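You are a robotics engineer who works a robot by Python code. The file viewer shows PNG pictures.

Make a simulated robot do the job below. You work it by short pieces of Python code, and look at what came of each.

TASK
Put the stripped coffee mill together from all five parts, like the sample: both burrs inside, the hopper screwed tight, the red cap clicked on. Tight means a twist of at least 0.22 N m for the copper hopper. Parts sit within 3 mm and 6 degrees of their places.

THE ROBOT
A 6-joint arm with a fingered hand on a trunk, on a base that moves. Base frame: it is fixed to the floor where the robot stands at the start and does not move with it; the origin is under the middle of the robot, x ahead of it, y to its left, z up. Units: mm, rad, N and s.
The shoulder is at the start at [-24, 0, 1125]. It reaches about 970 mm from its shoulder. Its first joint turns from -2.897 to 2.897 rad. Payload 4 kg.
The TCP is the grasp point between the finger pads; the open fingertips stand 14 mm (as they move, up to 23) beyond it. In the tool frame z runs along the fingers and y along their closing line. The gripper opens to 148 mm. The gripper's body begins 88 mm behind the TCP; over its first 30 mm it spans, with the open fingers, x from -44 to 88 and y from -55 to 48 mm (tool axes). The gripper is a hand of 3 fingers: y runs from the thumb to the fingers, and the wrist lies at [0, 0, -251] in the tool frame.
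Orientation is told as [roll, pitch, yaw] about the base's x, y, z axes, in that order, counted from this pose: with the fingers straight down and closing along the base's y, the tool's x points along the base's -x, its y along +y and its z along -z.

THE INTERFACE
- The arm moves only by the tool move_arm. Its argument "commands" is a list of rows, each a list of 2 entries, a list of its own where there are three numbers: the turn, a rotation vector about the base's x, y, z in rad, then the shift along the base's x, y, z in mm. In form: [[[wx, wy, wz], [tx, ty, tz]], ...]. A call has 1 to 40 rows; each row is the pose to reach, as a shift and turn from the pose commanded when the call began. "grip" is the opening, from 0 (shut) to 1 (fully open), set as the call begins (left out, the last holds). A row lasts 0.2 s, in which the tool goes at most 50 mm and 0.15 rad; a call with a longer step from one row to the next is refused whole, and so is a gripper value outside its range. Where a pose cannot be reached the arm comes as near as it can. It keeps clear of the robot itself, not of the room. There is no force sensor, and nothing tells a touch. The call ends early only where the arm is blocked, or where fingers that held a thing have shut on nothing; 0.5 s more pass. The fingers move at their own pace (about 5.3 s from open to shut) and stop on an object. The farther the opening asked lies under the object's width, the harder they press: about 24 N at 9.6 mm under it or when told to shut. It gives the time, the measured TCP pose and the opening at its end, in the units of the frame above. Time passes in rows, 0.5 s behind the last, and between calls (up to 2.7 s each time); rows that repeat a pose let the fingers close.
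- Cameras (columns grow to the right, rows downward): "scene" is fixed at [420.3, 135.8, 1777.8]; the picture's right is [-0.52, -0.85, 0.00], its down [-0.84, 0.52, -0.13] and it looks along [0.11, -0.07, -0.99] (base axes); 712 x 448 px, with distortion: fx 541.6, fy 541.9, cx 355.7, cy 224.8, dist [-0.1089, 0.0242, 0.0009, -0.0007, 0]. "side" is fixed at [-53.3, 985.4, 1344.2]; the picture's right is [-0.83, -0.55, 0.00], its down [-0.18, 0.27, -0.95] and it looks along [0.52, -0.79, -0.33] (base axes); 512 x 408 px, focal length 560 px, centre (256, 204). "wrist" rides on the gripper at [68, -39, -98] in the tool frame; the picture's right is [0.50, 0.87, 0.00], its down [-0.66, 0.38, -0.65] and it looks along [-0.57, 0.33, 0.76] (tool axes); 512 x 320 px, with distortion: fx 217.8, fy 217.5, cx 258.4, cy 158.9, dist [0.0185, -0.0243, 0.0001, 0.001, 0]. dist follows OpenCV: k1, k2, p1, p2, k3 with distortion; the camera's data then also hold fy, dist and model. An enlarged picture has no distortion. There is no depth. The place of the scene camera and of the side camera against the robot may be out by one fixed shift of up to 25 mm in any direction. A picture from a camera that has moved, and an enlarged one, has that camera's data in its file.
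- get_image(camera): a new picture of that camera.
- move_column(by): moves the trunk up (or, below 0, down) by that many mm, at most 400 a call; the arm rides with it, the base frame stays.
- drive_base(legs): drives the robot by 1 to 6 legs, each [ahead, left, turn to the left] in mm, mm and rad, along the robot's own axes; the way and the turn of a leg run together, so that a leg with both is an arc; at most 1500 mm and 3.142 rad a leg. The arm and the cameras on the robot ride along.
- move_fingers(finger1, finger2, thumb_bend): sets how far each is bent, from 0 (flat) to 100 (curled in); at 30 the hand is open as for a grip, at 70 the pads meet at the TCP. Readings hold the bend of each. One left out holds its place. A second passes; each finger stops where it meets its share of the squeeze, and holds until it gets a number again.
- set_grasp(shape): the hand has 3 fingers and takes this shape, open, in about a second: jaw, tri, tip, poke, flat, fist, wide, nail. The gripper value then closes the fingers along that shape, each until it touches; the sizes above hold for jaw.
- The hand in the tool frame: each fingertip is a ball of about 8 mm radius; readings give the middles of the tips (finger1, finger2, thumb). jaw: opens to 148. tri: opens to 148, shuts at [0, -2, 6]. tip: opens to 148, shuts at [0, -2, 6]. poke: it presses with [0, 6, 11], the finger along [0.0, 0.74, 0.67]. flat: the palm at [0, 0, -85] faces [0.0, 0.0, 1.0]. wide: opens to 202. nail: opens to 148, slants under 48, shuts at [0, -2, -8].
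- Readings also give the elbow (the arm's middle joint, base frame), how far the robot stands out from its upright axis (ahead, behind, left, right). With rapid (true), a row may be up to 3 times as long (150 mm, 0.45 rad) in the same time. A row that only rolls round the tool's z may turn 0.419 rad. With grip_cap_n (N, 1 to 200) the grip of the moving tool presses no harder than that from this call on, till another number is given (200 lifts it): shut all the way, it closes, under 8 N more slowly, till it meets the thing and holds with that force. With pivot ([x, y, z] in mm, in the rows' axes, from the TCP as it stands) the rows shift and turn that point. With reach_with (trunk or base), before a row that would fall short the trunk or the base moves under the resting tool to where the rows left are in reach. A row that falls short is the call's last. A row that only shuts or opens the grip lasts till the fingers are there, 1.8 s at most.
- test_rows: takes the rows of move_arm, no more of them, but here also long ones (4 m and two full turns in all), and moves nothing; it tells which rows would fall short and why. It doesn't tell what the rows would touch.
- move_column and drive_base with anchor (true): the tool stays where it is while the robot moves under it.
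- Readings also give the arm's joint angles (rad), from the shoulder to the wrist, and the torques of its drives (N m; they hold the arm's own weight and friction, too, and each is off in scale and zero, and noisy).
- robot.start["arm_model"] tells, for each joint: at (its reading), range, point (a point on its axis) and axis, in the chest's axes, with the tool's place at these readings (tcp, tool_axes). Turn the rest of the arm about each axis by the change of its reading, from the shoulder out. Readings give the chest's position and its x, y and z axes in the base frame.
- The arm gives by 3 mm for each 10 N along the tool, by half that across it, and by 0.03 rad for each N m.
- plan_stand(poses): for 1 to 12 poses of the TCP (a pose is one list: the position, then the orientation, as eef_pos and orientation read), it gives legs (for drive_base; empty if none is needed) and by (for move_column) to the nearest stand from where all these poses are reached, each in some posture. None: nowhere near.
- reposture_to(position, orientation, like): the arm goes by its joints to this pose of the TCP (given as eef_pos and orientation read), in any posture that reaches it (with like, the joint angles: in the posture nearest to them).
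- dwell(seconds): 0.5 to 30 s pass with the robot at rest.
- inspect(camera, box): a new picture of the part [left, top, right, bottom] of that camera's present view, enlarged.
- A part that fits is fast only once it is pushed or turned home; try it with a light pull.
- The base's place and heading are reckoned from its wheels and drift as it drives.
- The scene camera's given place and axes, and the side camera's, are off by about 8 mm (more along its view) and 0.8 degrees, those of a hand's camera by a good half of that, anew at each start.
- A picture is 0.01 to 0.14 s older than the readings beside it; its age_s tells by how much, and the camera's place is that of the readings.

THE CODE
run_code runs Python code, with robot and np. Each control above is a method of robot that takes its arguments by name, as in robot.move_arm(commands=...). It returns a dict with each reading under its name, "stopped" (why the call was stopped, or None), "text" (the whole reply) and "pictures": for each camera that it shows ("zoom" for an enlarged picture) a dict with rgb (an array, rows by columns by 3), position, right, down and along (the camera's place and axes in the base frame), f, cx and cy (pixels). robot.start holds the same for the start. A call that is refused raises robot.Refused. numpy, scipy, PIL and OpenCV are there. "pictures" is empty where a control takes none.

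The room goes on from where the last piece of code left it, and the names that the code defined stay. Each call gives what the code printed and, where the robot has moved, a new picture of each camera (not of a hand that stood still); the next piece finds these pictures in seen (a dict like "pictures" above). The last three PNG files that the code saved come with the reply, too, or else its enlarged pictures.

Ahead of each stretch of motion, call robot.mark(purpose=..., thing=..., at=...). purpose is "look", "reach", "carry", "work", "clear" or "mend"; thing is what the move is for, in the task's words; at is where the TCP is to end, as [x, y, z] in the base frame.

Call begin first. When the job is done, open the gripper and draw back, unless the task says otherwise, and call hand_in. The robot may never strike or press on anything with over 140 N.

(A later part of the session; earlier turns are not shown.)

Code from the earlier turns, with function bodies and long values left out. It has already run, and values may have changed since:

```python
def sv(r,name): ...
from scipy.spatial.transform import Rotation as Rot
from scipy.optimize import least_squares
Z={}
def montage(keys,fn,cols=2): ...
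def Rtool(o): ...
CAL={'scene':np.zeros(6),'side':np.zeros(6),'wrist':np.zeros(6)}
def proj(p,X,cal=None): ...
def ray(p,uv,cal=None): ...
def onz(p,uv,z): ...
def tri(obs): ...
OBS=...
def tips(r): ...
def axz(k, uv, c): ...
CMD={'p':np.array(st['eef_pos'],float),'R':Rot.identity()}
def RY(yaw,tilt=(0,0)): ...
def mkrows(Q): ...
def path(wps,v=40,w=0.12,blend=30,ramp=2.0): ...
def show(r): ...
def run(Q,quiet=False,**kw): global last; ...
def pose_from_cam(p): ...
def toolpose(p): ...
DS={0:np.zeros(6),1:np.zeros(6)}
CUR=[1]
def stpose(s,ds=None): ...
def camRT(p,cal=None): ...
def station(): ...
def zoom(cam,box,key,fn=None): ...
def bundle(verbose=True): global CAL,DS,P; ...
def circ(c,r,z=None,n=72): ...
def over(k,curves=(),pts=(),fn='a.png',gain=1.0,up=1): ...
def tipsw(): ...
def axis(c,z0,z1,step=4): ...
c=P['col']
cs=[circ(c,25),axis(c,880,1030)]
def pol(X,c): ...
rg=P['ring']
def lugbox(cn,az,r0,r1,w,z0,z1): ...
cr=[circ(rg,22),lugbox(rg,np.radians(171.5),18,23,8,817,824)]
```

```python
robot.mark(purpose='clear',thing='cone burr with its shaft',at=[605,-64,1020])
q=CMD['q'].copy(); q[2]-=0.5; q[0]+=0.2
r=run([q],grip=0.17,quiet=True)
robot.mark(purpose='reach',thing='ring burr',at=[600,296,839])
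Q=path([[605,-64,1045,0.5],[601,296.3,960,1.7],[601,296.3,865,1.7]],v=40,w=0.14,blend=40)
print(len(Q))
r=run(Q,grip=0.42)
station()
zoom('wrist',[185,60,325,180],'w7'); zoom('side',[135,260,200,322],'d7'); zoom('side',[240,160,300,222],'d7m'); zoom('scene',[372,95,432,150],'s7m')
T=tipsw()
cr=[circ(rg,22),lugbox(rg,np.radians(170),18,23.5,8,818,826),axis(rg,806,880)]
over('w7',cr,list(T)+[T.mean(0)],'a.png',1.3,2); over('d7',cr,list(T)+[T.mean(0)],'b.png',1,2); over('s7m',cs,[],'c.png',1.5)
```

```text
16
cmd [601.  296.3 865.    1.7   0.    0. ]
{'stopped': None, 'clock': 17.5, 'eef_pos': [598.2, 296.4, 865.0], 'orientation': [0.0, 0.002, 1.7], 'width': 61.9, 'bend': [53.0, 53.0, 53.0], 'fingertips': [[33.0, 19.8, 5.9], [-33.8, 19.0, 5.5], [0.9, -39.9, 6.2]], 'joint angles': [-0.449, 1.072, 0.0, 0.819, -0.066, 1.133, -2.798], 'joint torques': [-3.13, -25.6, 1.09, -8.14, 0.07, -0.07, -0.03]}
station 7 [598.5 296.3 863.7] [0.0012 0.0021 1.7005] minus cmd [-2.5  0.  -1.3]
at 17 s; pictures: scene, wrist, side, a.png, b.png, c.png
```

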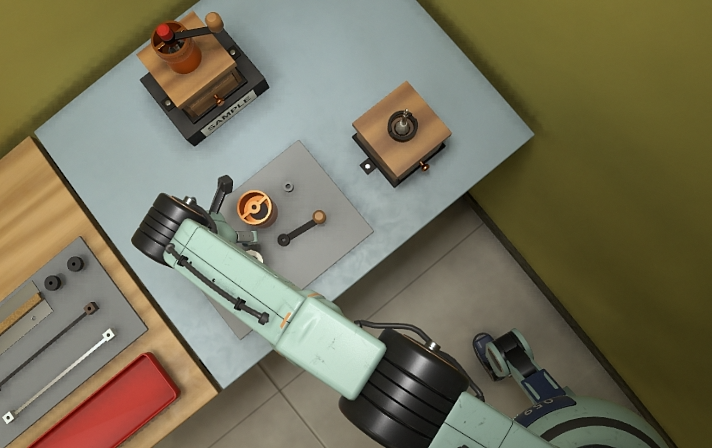

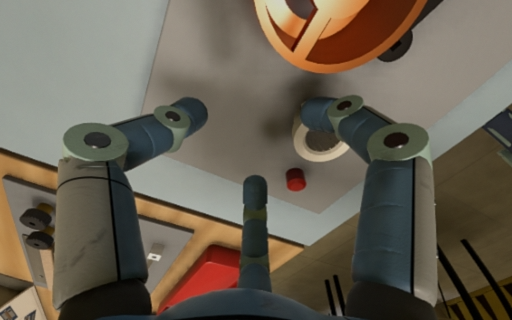

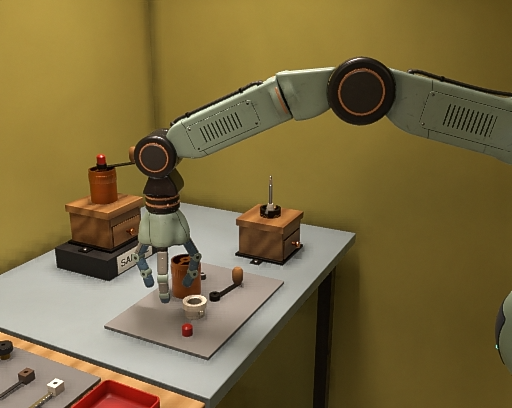

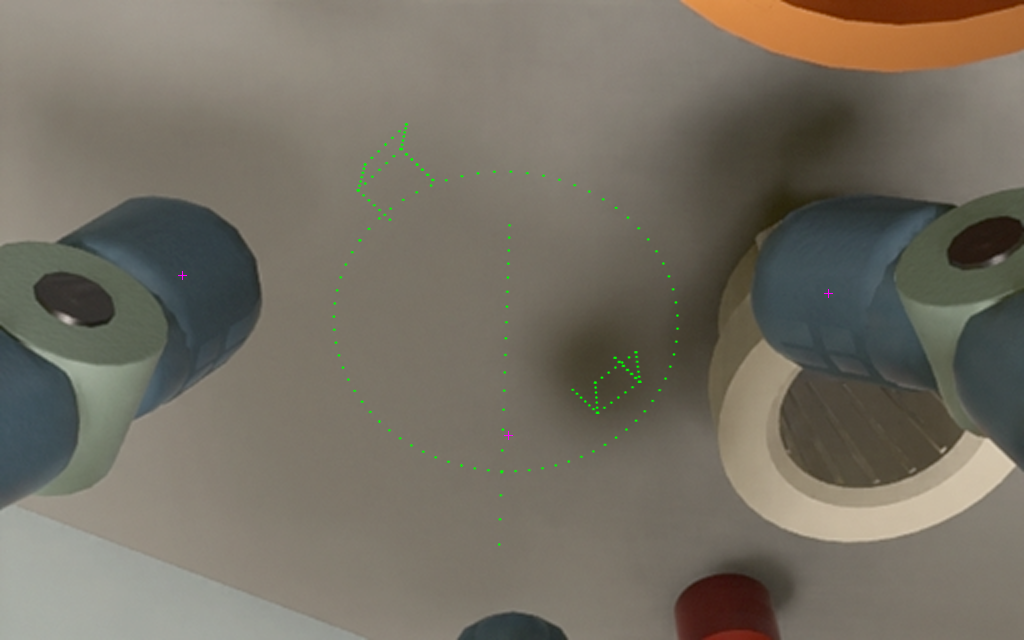

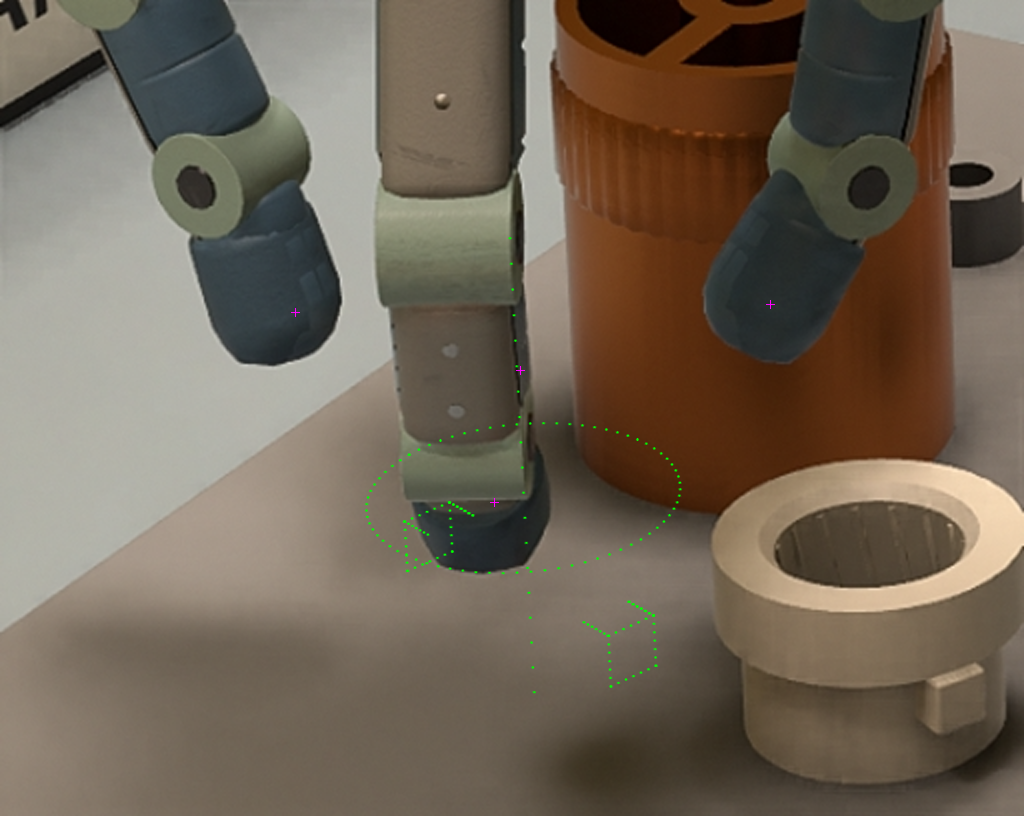

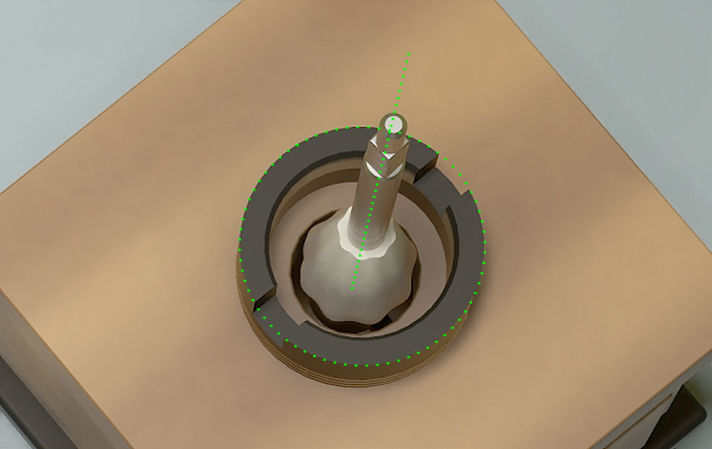

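```python
zoom('wrist',[275,90,375,200],'w7r'); zoom('side',[170,287,220,327],'d7r'); zoom('side',[150,240,260,345],'d7all')
rg2=onz('d7',(436,267.5),rg[2]); print(rg2, rg2-rg)
cr=[circ(rg2,22),lugbox(rg2,np.radians(170),18,23.5,8,818,826),circ(P['cap'],5,n=12),circ(P['hop'],29),circ(P['hub'],10.7,n=24),circ(P['knob'],7,n=12)]
over('w7r',cr,[],'a.png',1.3,2); over('d7r',cr,[],'b.png',1,2); over('d7all',cr,[],'c.png',1,2)
```

```text
[551.80332944 276.82184111 837.39343799] [-48.2353341  -19.07661324   0.        ]
at 17 s; pictures: a.png, b.png, c.png
```

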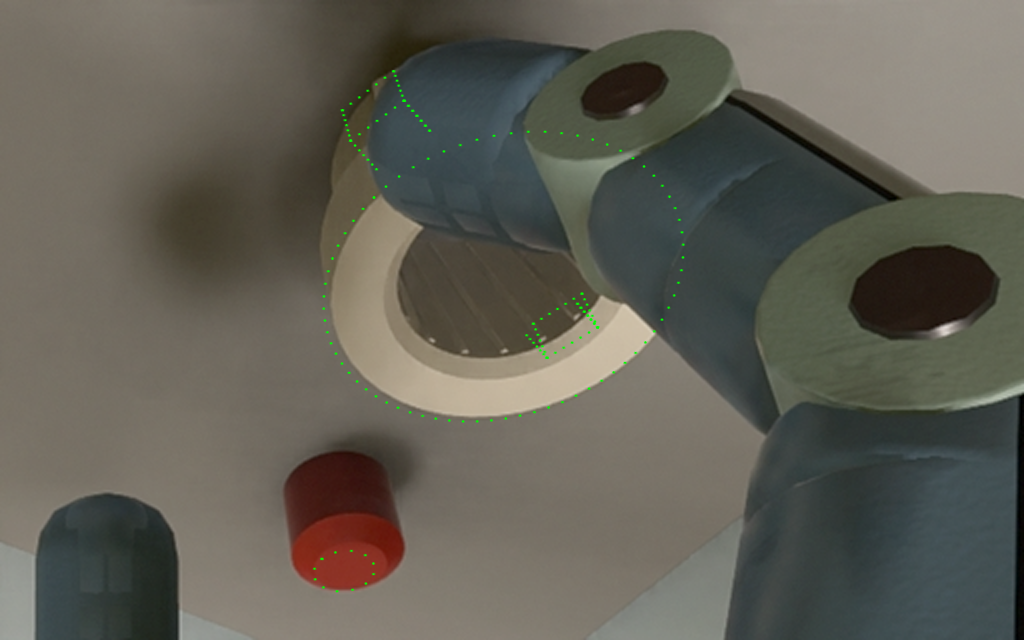

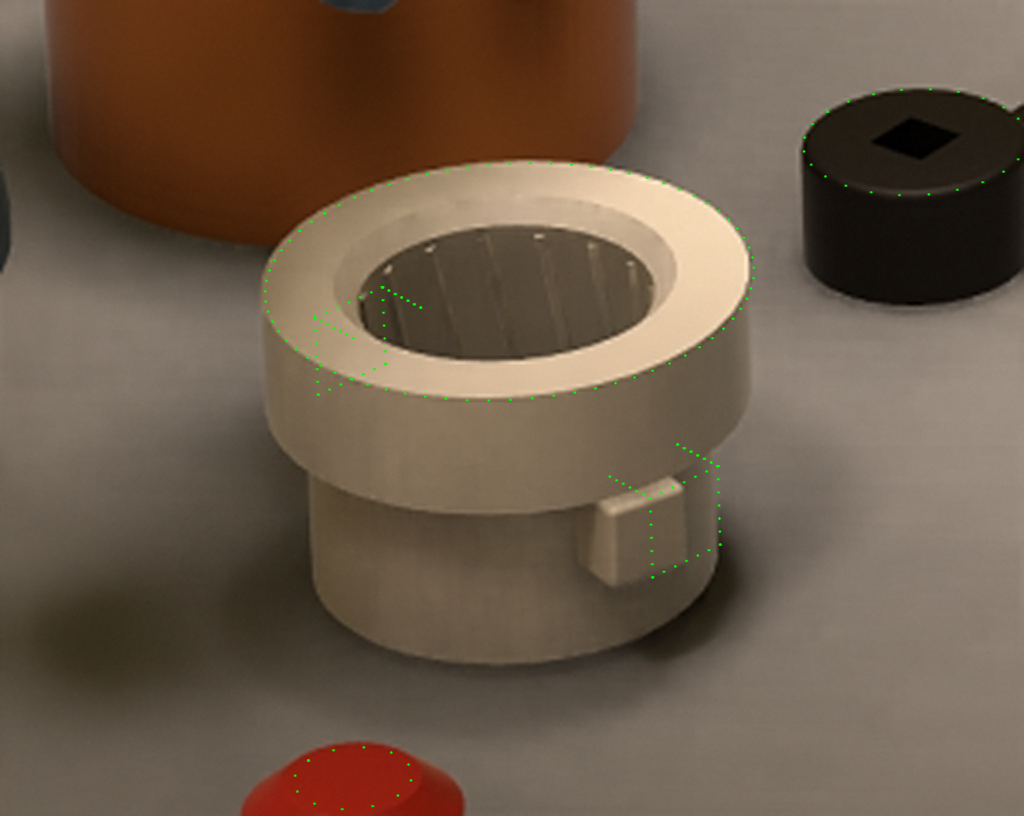

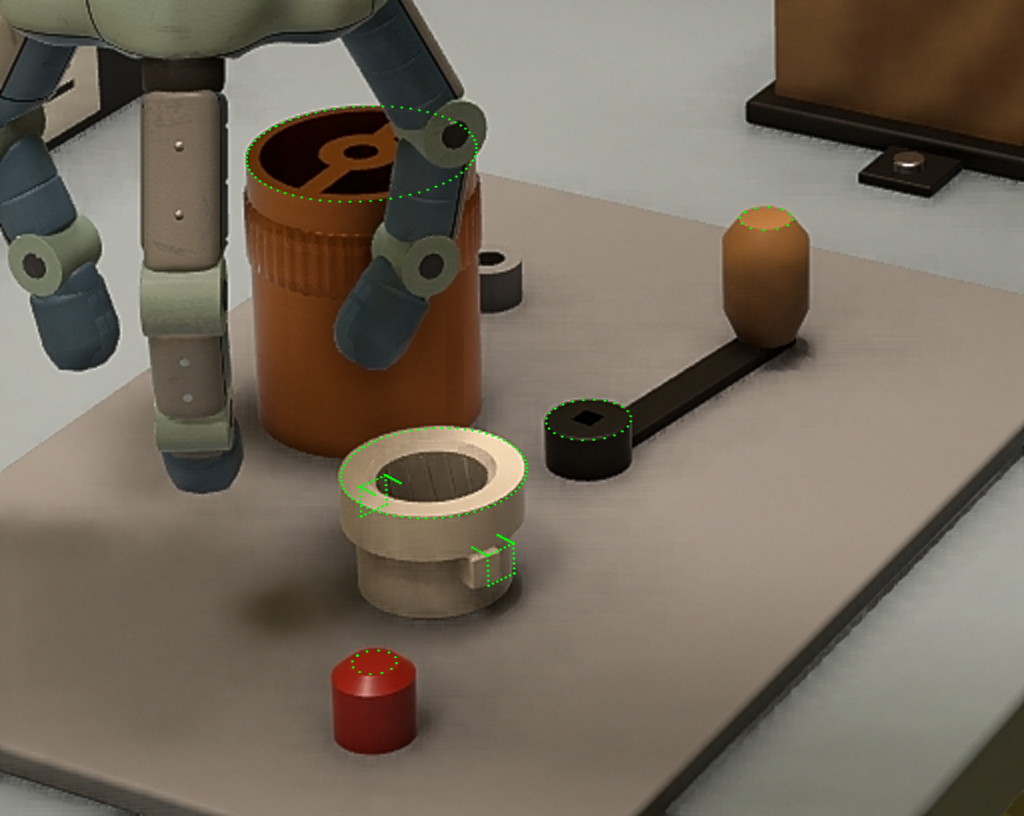

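```python
robot.mark(purpose='reach',thing='ring burr',at=[551.8,276.8,839])
r=run(path([[553.2,275.9,865,1.6],[553.2,275.9,839.3,1.6]],v=16,blend=12,ramp=1.5))
station()
zoom('wrist',[185,75,325,195],'w8'); zoom('side',[160,268,228,328],'d8')
T=tipsw()
cr=[circ(rg2,22),lugbox(rg2,np.radians(160.3),18,23.5,8,818,826),axis(rg2,806,880)]
over('w8',cr,list(T)+[T.mean(0)],'a.png',1.3,2); over('d8',cr,list(T)+[T.mean(0)],'b.png',1,2)
```

```text
cmd [553.2 275.9 839.3   1.6   0.    0. ]
{'stopped': None, 'clock': 19.3, 'eef_pos': [552.5, 274.9, 838.7], 'orientation': [0.001, -0.004, 1.601], 'width': 61.9, 'bend': [53.0, 53.0, 53.0], 'fingertips': [[33.0, 19.8, 5.9], [-33.8, 19.0, 5.5], [0.9, -39.9, 6.2]], 'joint angles': [-0.443, 0.937, 0.0, 1.185, -0.066, 0.899, -2.69], 'joint torques': [-2.55, -24.04, 0.95, -7.22, 0.12, -0.11, -0.13]}
station 8 [551.2 274.6 838.4] [ 0.0028 -0.0044  1.5985] minus cmd [-2.  -1.3 -0.9]
at 19 s; pictures: scene, wrist, side, a.png, b.png
```

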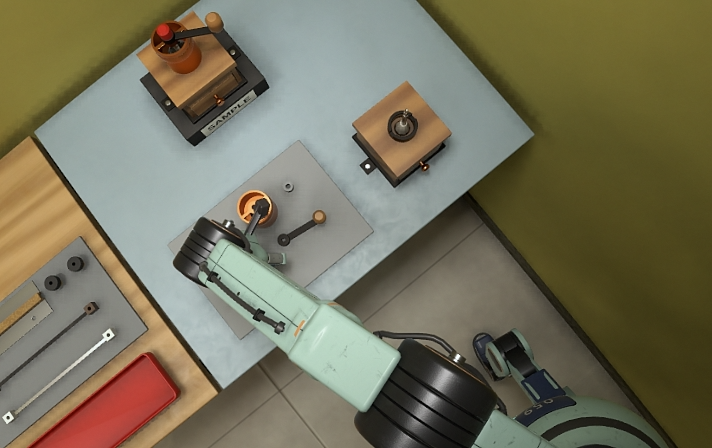

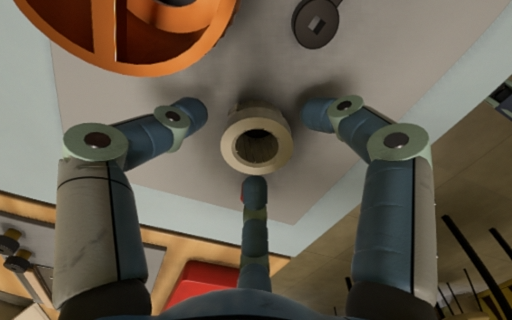

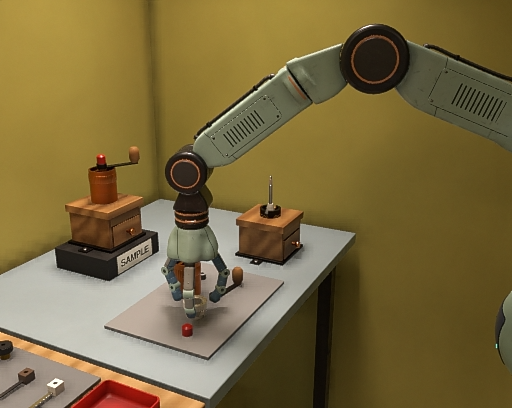

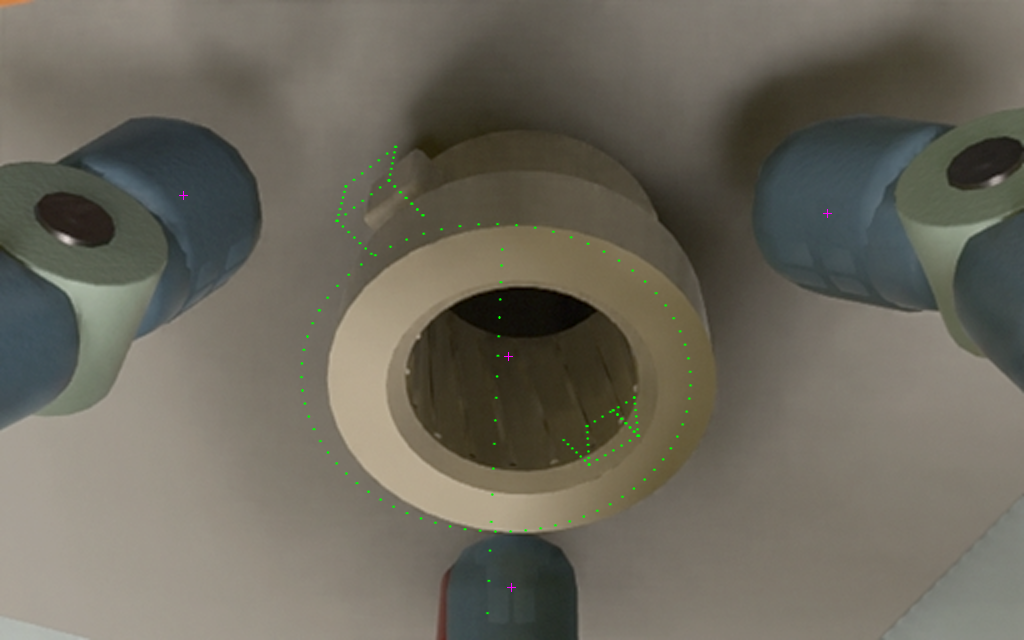

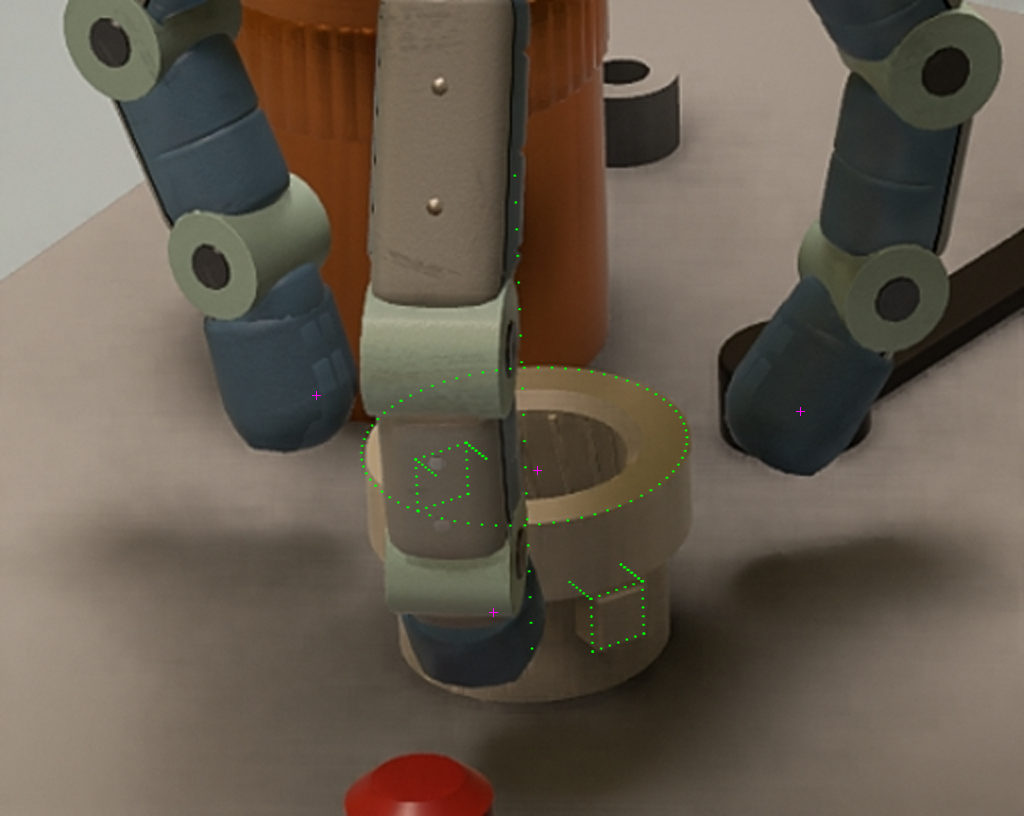

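```python
q=np.array([551.3,276.4,839.8,1.6,0,0])
r=run([q]*4,grip=0.0,grip_cap_n=12)
station()
from scipy.ndimage import map_coordinates, gaussian_filter
def circ3(x,r,n=90,dz=0):
    a=np.linspace(0,2*np.pi,n,endpoint=False); R=Rot.from_rotvec([x[3],x[4],0]).as_matrix()
    return x[:3]+np.stack([r*np.cos(a),r*np.sin(a),np.full(n,dz)],1)@R.T
def fitcirc(keys,x0,rads,search=(14,6,3),free=(0,1,2,3,4),thr=1.5,freer=False):
    x=np.array(list(x0)+[0,0][:5-len(x0)],float); rads=np.array(rads,float); free=list(free)
    for sr in search:
        E=[]
        for k in keys:
            im=gaussian_filter((Z[k]['rgb']/255.)**0.7*255,(0.8,0.8,0))
            for j,r_ in enumerate(rads):
                U=proj(k,circ3(x,r_)); Tn=np.roll(U,-1,0)-np.roll(U,1,0); N=np.stack([Tn[:,1],-Tn[:,0]],1); N/=np.linalg.norm(N,axis=1)[:,None]
                s=np.arange(-sr,sr+.01,0.25); idx=[];pts=[]
                for i in range(len(U)):
                    pp=U[i]+s[:,None]*N[i]
                    if pp.min()<1 or pp[:,0].max()>im.shape[1]-2 or pp[:,1].max()>im.shape[0]-2: continue
                    v=np.stack([map_coordinates(im[...,ch],[pp[:,1],pp[:,0]],order=1) for ch in range(3)],1)
                    g=gaussian_filter(np.linalg.norm(np.gradient(v,0.25,axis=0),axis=1),2); m=g.argmax()
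                    if g[m]>thr and 0<m<len(s)-1: idx.append(i);pts.append(pp[m])
                if idx: E.append((k,j,np.array(idx),np.array(pts),N[idx]))
        def f(y):
            xx=x.copy(); xx[free]=y[:len(free)]; rr=y[len(free):] if freer else rads
            return np.concatenate([((proj(k,circ3(xx,rr[j]))[idx]-pts)*N).sum(1) for k,j,idx,pts,N in E])
        s_=least_squares(f,np.concatenate([x[free],rads if freer else []]),loss='cauchy',f_scale=max(0.5,sr/8))
        x[free]=s_.x[:len(free)]
        if freer: rads=s_.x[len(free):]
    print('fit',x[:3].round(2),'tilt',x[3:].round(4),'r',rads.round(2),'inl',int((abs(s_.fun)<0.8).sum()),'/',len(s_.fun))
    return x
def intool(X,s=None):
    Rt,t=stpose(CUR[0] if s is None else s); return Rt.T@(np.array(X[:3])-t)
fitcirc(['z7','z8'],rg,[22,15.3],search=(4,3),free=(0,1,2),freer=True)
zoom('wrist',[195,85,315,195],'w9'); zoom('side',[160,268,228,328],'d9')
Rt,t=stpose(CUR[0])
x=fitcirc(['w9'],[t[0],t[1],837.4],[22,15.3]); print(intool(x))
xd=fitcirc(['d9'],rg2,[22],search=(6,3),free=(0,1))
over('w9',[circ3(x,22),circ3(x,15.3),lugbox(x,np.radians(160.3),18,23.5,8,x[2]-19.4,x[2]-11.4)],[],'a.png',1.3,2); over('d9',[circ3(xd,22),lugbox(xd,np.radians(160.3),18,23.5,8,818,826)],[],'b.png',1,2)
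```

```text
cmd [551.3 276.4 839.8   1.6   0.    0. ]
{'stopped': None, 'clock': 20.6, 'eef_pos': [551.4, 275.5, 840.7], 'orientation': [0.001, -0.004, 1.601], 'width': 40.2, 'bend': [60.0, 60.0, 59.0], 'fingertips': [[24.1, 12.4, 6.0], [-22.3, 13.3, 6.8], [-0.1, -28.6, 5.7]], 'joint angles': [-0.445, 0.934, 0.0, 1.192, -0.066, 0.895, -2.686], 'joint torques': [-2.58, -23.76, 1.13, -7.5, 0.07, -0.03, -0.1]}
station 9 [551.1 276.1 837.6] [ 0.0025 -0.0027  1.602 ] minus cmd [-0.2 -0.3 -2.2]
fit [600.14 295.88 837.7 ] tilt [0. 0.] r [21.99 15.42] inl 355 / 357
fit [551.34 276.17 836.48] tilt [-0.0043 -0.0003] r [22.  15.3] inl 149 / 156
[-0.08738621 -0.20279244  1.16434677]
fit [552.2  275.97 837.39] tilt [0. 0.] r [22.] inl 61 / 70
at 21 s; pictures: scene, wrist, side, a.png, b.png
```

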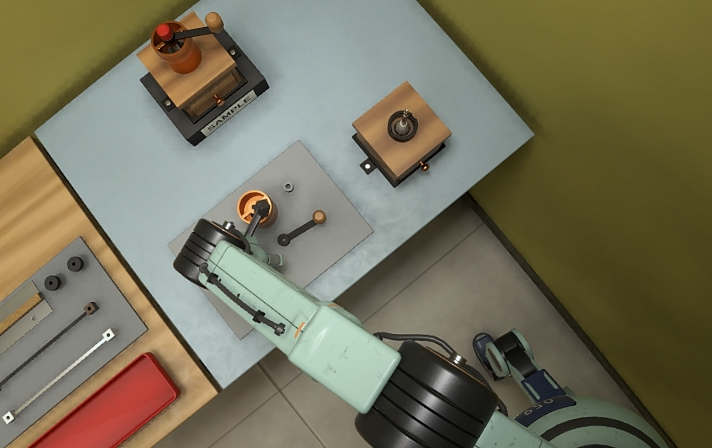

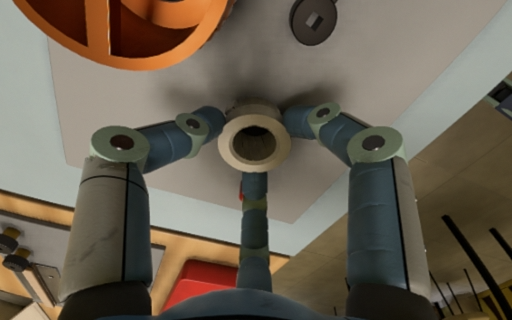

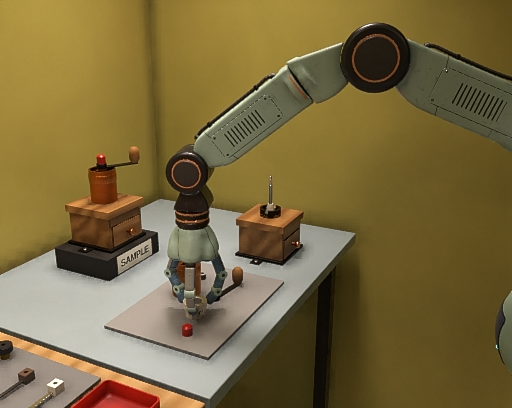

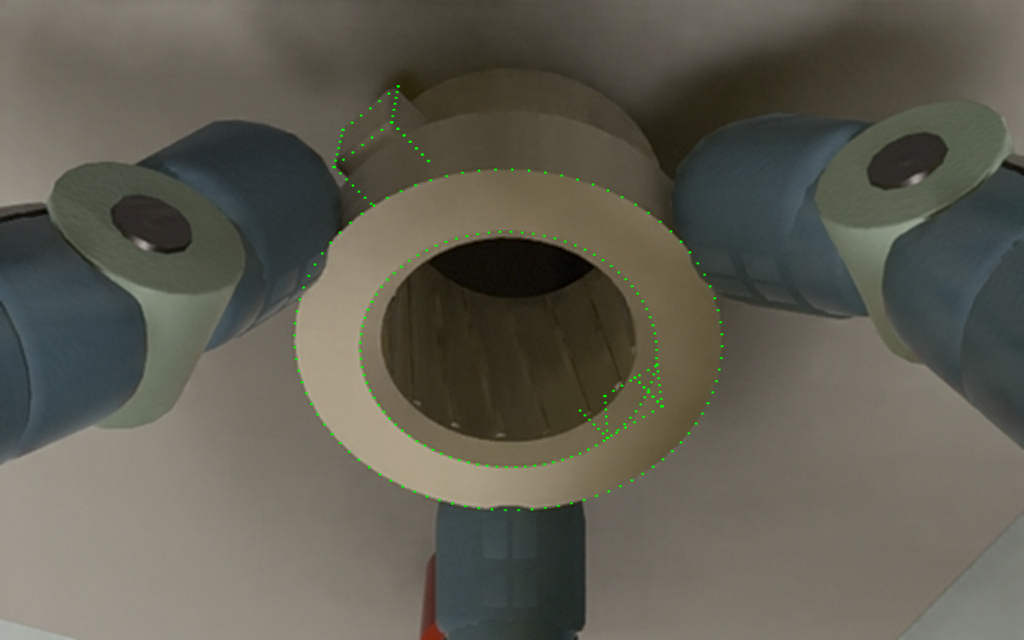

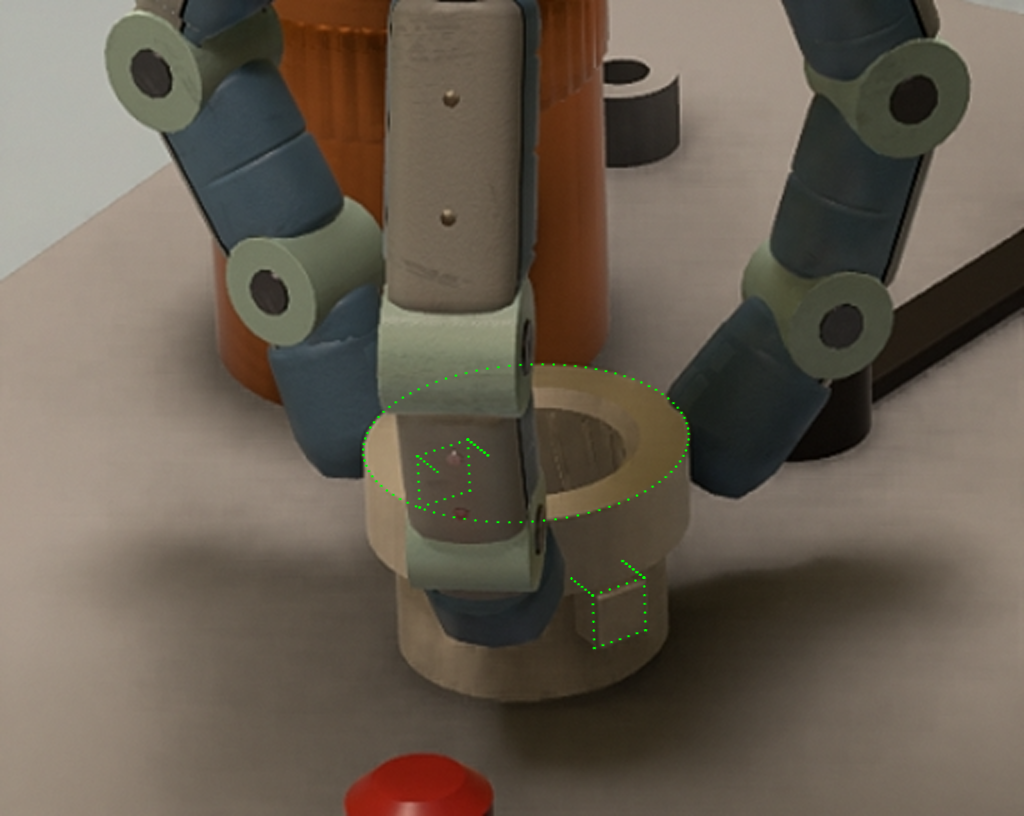

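```python
zoom('wrist',[275,0,355,60],'w9hub')
robot.mark(purpose='carry',thing='ring burr',at=[604.7,-63.5,925])
Q=path([[551.3,276.4,935,1.6],[590,40,1055,0.7],[605.2,-63.7,1055,0.51,-0.004,0],[605.2,-63.7,1026,0.51,-0.004,0]],v=38,w=0.14,blend=40)
print(len(Q))
r=run(Q)
station()
zoom('wrist',[195,45,315,185],'w10'); zoom('side',[235,145,305,222],'d10')
Rt,t=stpose(CUR[0])
x=fitcirc(['w10'],t-[0,0,1.2],[22,15.3],search=(6,3)); print(intool(x))
over('w10',[circ3(x,22)]+cs,[],'a.png',1.3,2); over('d10',[circ3(x,22)]+cs,[],'b.png',1.3,2)
```

```text
15
cmd [ 605.2    -63.7   1026.       0.51    -0.004    0.   ]
{'stopped': None, 'clock': 24.0, 'eef_pos': [605.2, -63.4, 1024.4], 'orientation': [-0.003, 0.0, 0.515], 'width': 40.6, 'bend': [60.0, 60.0, 59.0], 'fingertips': [[22.4, 13.1, 5.0], [-23.3, 13.7, 4.4], [0.3, -27.2, 4.8]], 'joint angles': [0.105, 0.667, 0.0, 1.122, 0.012, 1.22, -2.194], 'joint torques': [-1.27, -22.33, 1.07, -8.36, -0.04, -0.08, -0.07]}
station 10 [ 604.1  -63.9 1024.8] [-0.     -0.0001  0.5142] minus cmd [-1.1 -0.2 -1.2]
fit [ 604.7   -63.45 1024.09] tilt [-0.0183 -0.0101] r [22.  15.3] inl 118 / 144
[-0.71111257  0.08750921  0.66907899]
at 24 s; pictures: scene, wrist, side, a.png, b.png
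```

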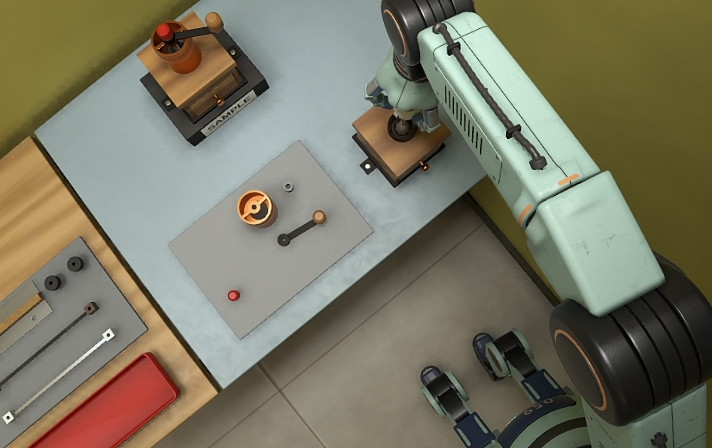

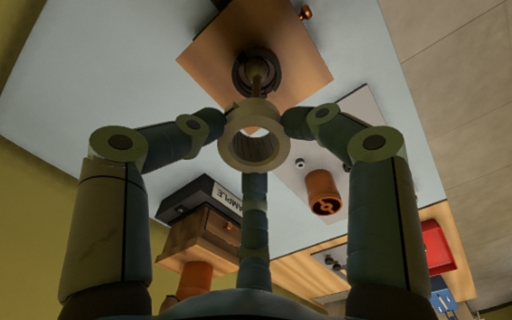

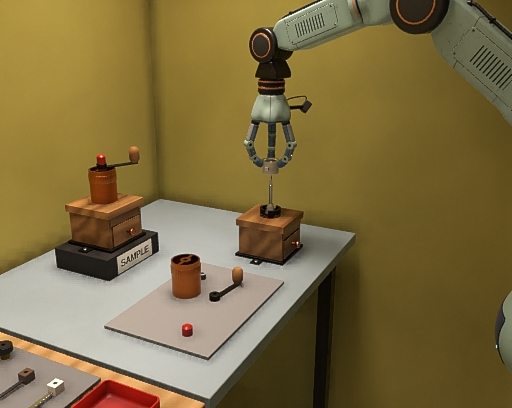

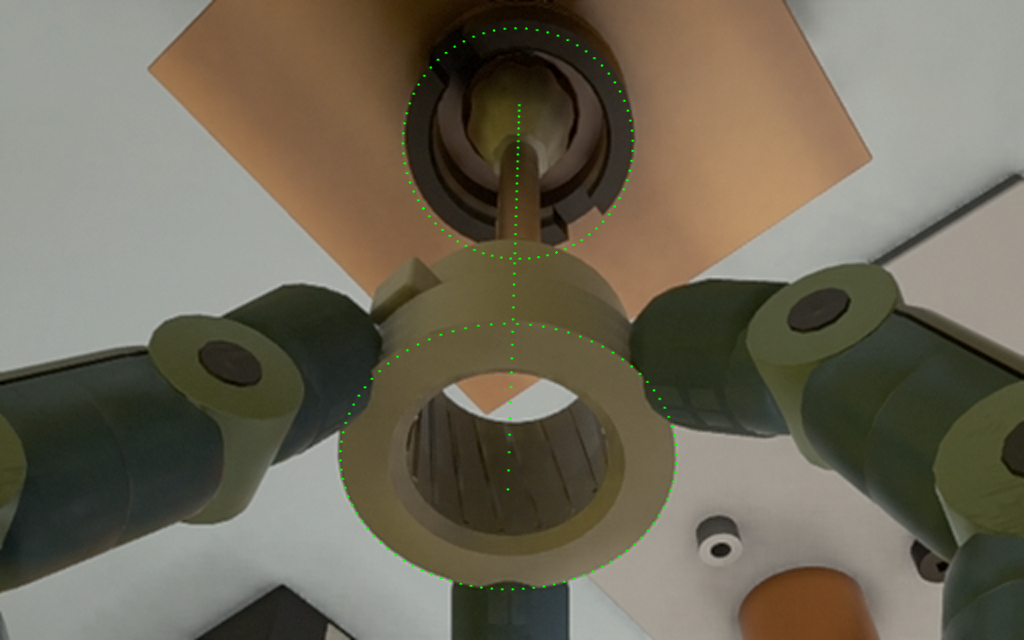

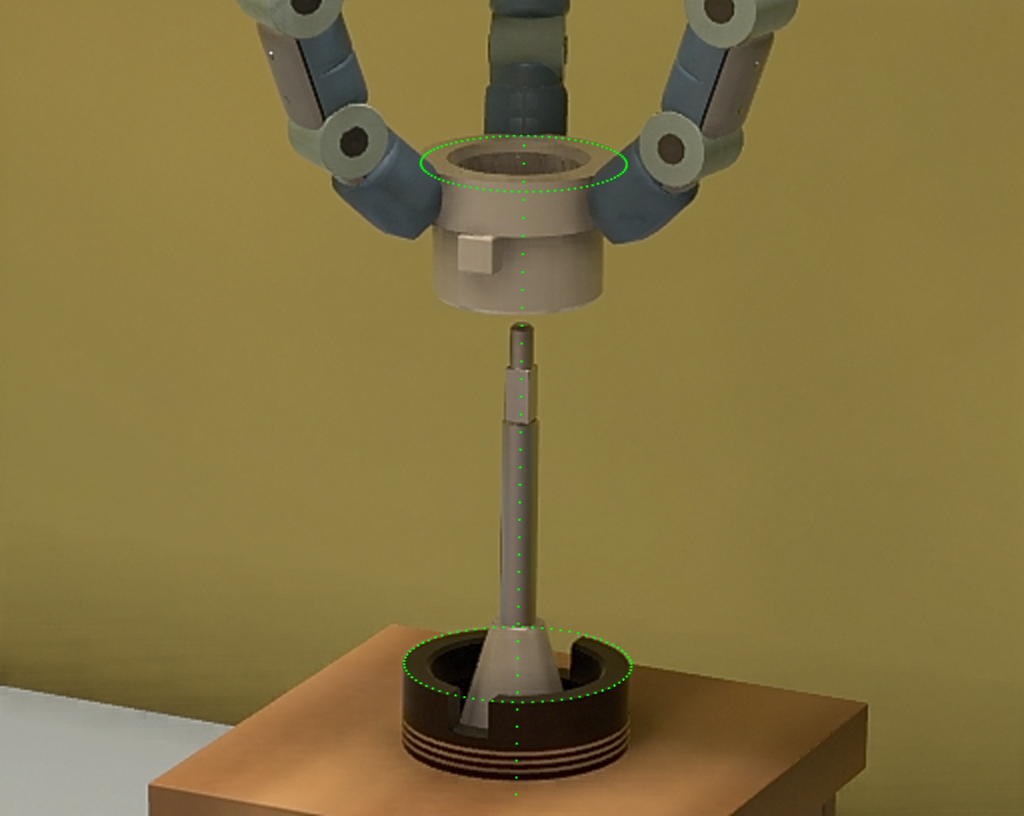

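```python
r=run(path([[604.7,-63.7,947,0.51,-0.002,0]],v=20))
station()
zoom('wrist',[195,60,315,185],'w11'); zoom('side',[250,185,290,222],'d11'); zoom('scene',[372,100,432,150],'s11'); zoom('wrist',[130,30,380,190],'w11b')
Rt,t=stpose(CUR[0])
x=fitcirc(['w11'],t-[0,0,1.0],[22,15.3],search=(6,3)); print(intool(x))
over('w11b',[circ3(x,22)]+cs,[P[k] for k in 'ABCD'],'a.png',1.6,2); over('d11',[circ3(x,22)]+cs,[],'b.png',1.5,2); over('s11',cs+[circ(c,22,945)],[],'c.png',1.6)
```

```text
cmd [604.7   -63.7   947.      0.51   -0.002   0.   ]
{'stopped': None, 'clock': 25.4, 'eef_pos': [603.6, -64.2, 944.6], 'orientation': [-0.003, 0.002, 0.515], 'width': 40.6, 'bend': [60.0, 60.0, 59.0], 'fingertips': [[22.4, 13.1, 5.0], [-23.3, 13.7, 4.4], [0.3, -27.2, 4.8]], 'joint angles': [0.105, 0.747, 0.0, 1.208, 0.012, 1.054, -2.196], 'joint torques': [-1.05, -23.49, 1.07, -8.22, 0.06, -0.08, -0.07]}
station 11 [603.5 -64.5 945.6] [-0.0018  0.0021  0.5144] minus cmd [-1.2 -0.8 -1.4]
fit [603.83 -64.99 945.8 ] tilt [0.0004 0.0091] r [22.  15.3] inl 126 / 147
[-0.04758506 -0.55672481 -0.16058811]
at 25 s; pictures: scene, wrist, side, a.png, b.png, c.png
```

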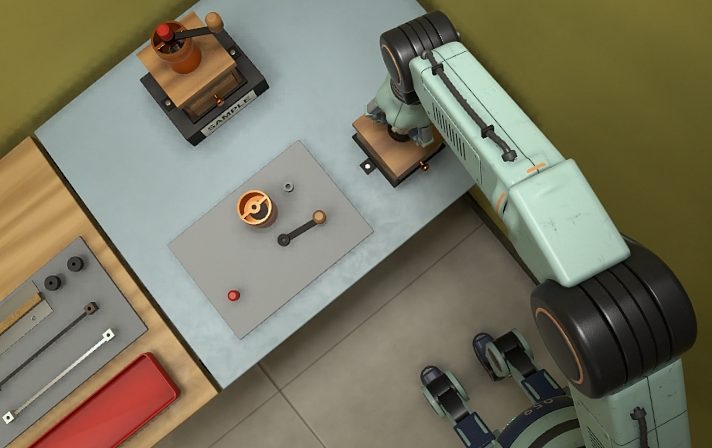

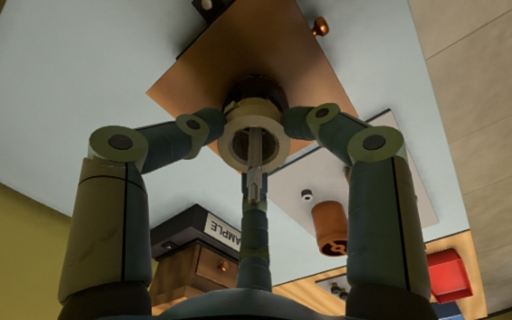

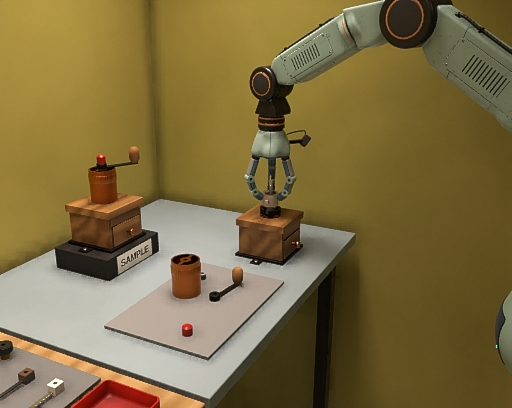

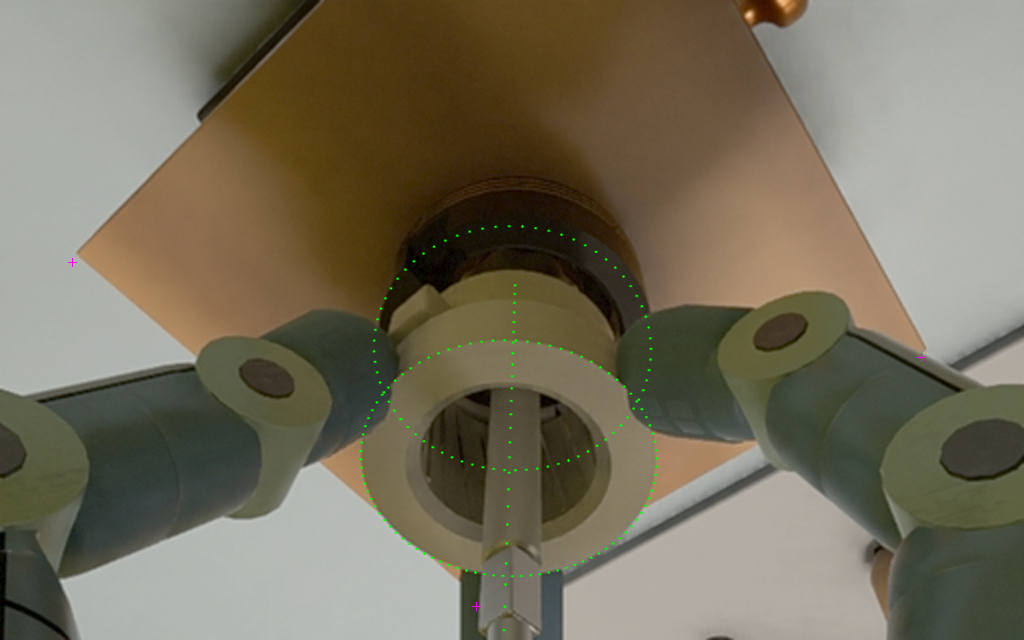

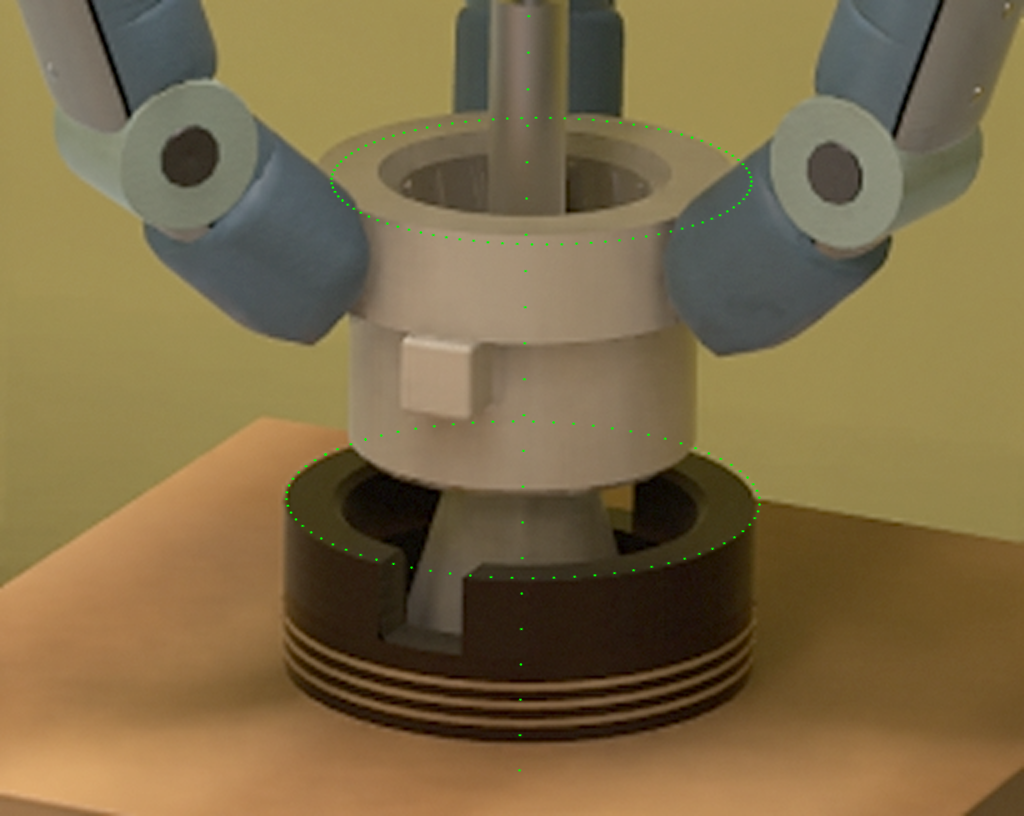

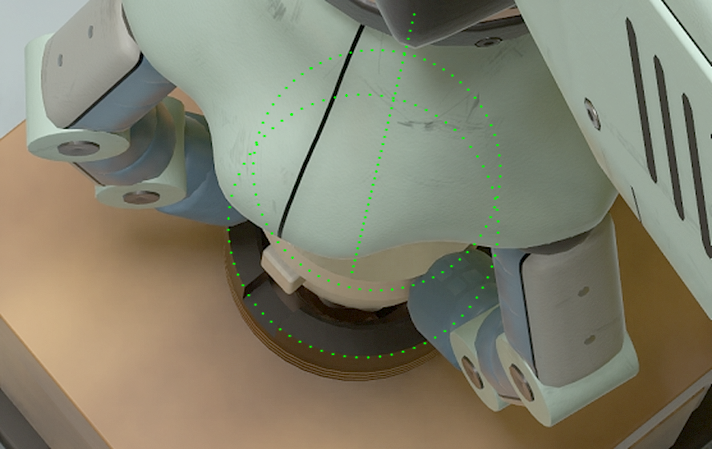

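```python
r=run(path([[604.5,-63.3,944,0.484,-0.002,0],[604.5,-63.3,924.3,0.484,-0.002,0]],v=4,ramp=1.2,blend=1))
station()
zoom('wrist',[195,60,315,185],'w12'); zoom('side',[250,185,290,222],'d12'); zoom('scene',[372,100,432,150],'s12')
Rt,t=stpose(CUR[0])
x=fitcirc(['w12'],t-[0,0,1.0],[22,15.3],search=(6,3)); print(intool(x))
over('w12',[circ3(x,22)]+cs,[],'a.png',1.8,2); over('d12',cs+[circ(c,22,923.4)],[],'b.png',1.5,2)
```

```text
cmd [604.5   -63.3   924.3     0.484  -0.002   0.   ]
{'stopped': None, 'clock': 27.0, 'eef_pos': [604.6, -64.1, 925.3], 'orientation': [-0.002, 0.002, 0.484], 'width': 40.6, 'bend': [60.0, 60.0, 59.0], 'fingertips': [[22.4, 13.1, 5.0], [-22.8, 12.3, 3.7], [0.3, -27.2, 4.8]], 'joint angles': [0.101, 0.773, 0.0, 1.222, 0.012, 1.012, -2.161], 'joint torques': [-1.05, -22.91, 1.05, -7.97, 0.09, -0.08, -0.1]}
station 12 [603.2 -62.9 924.2] [-0.0022  0.0023  0.4834] minus cmd [-1.3  0.4 -0.1]
fit [603.66 -63.3  924.34] tilt [-0.0034  0.0074] r [22.  15.3] inl 139 / 152
[-0.23049956 -0.54425283 -0.12111942]
at 27 s; pictures: scene, wrist, side, a.png, b.png
```

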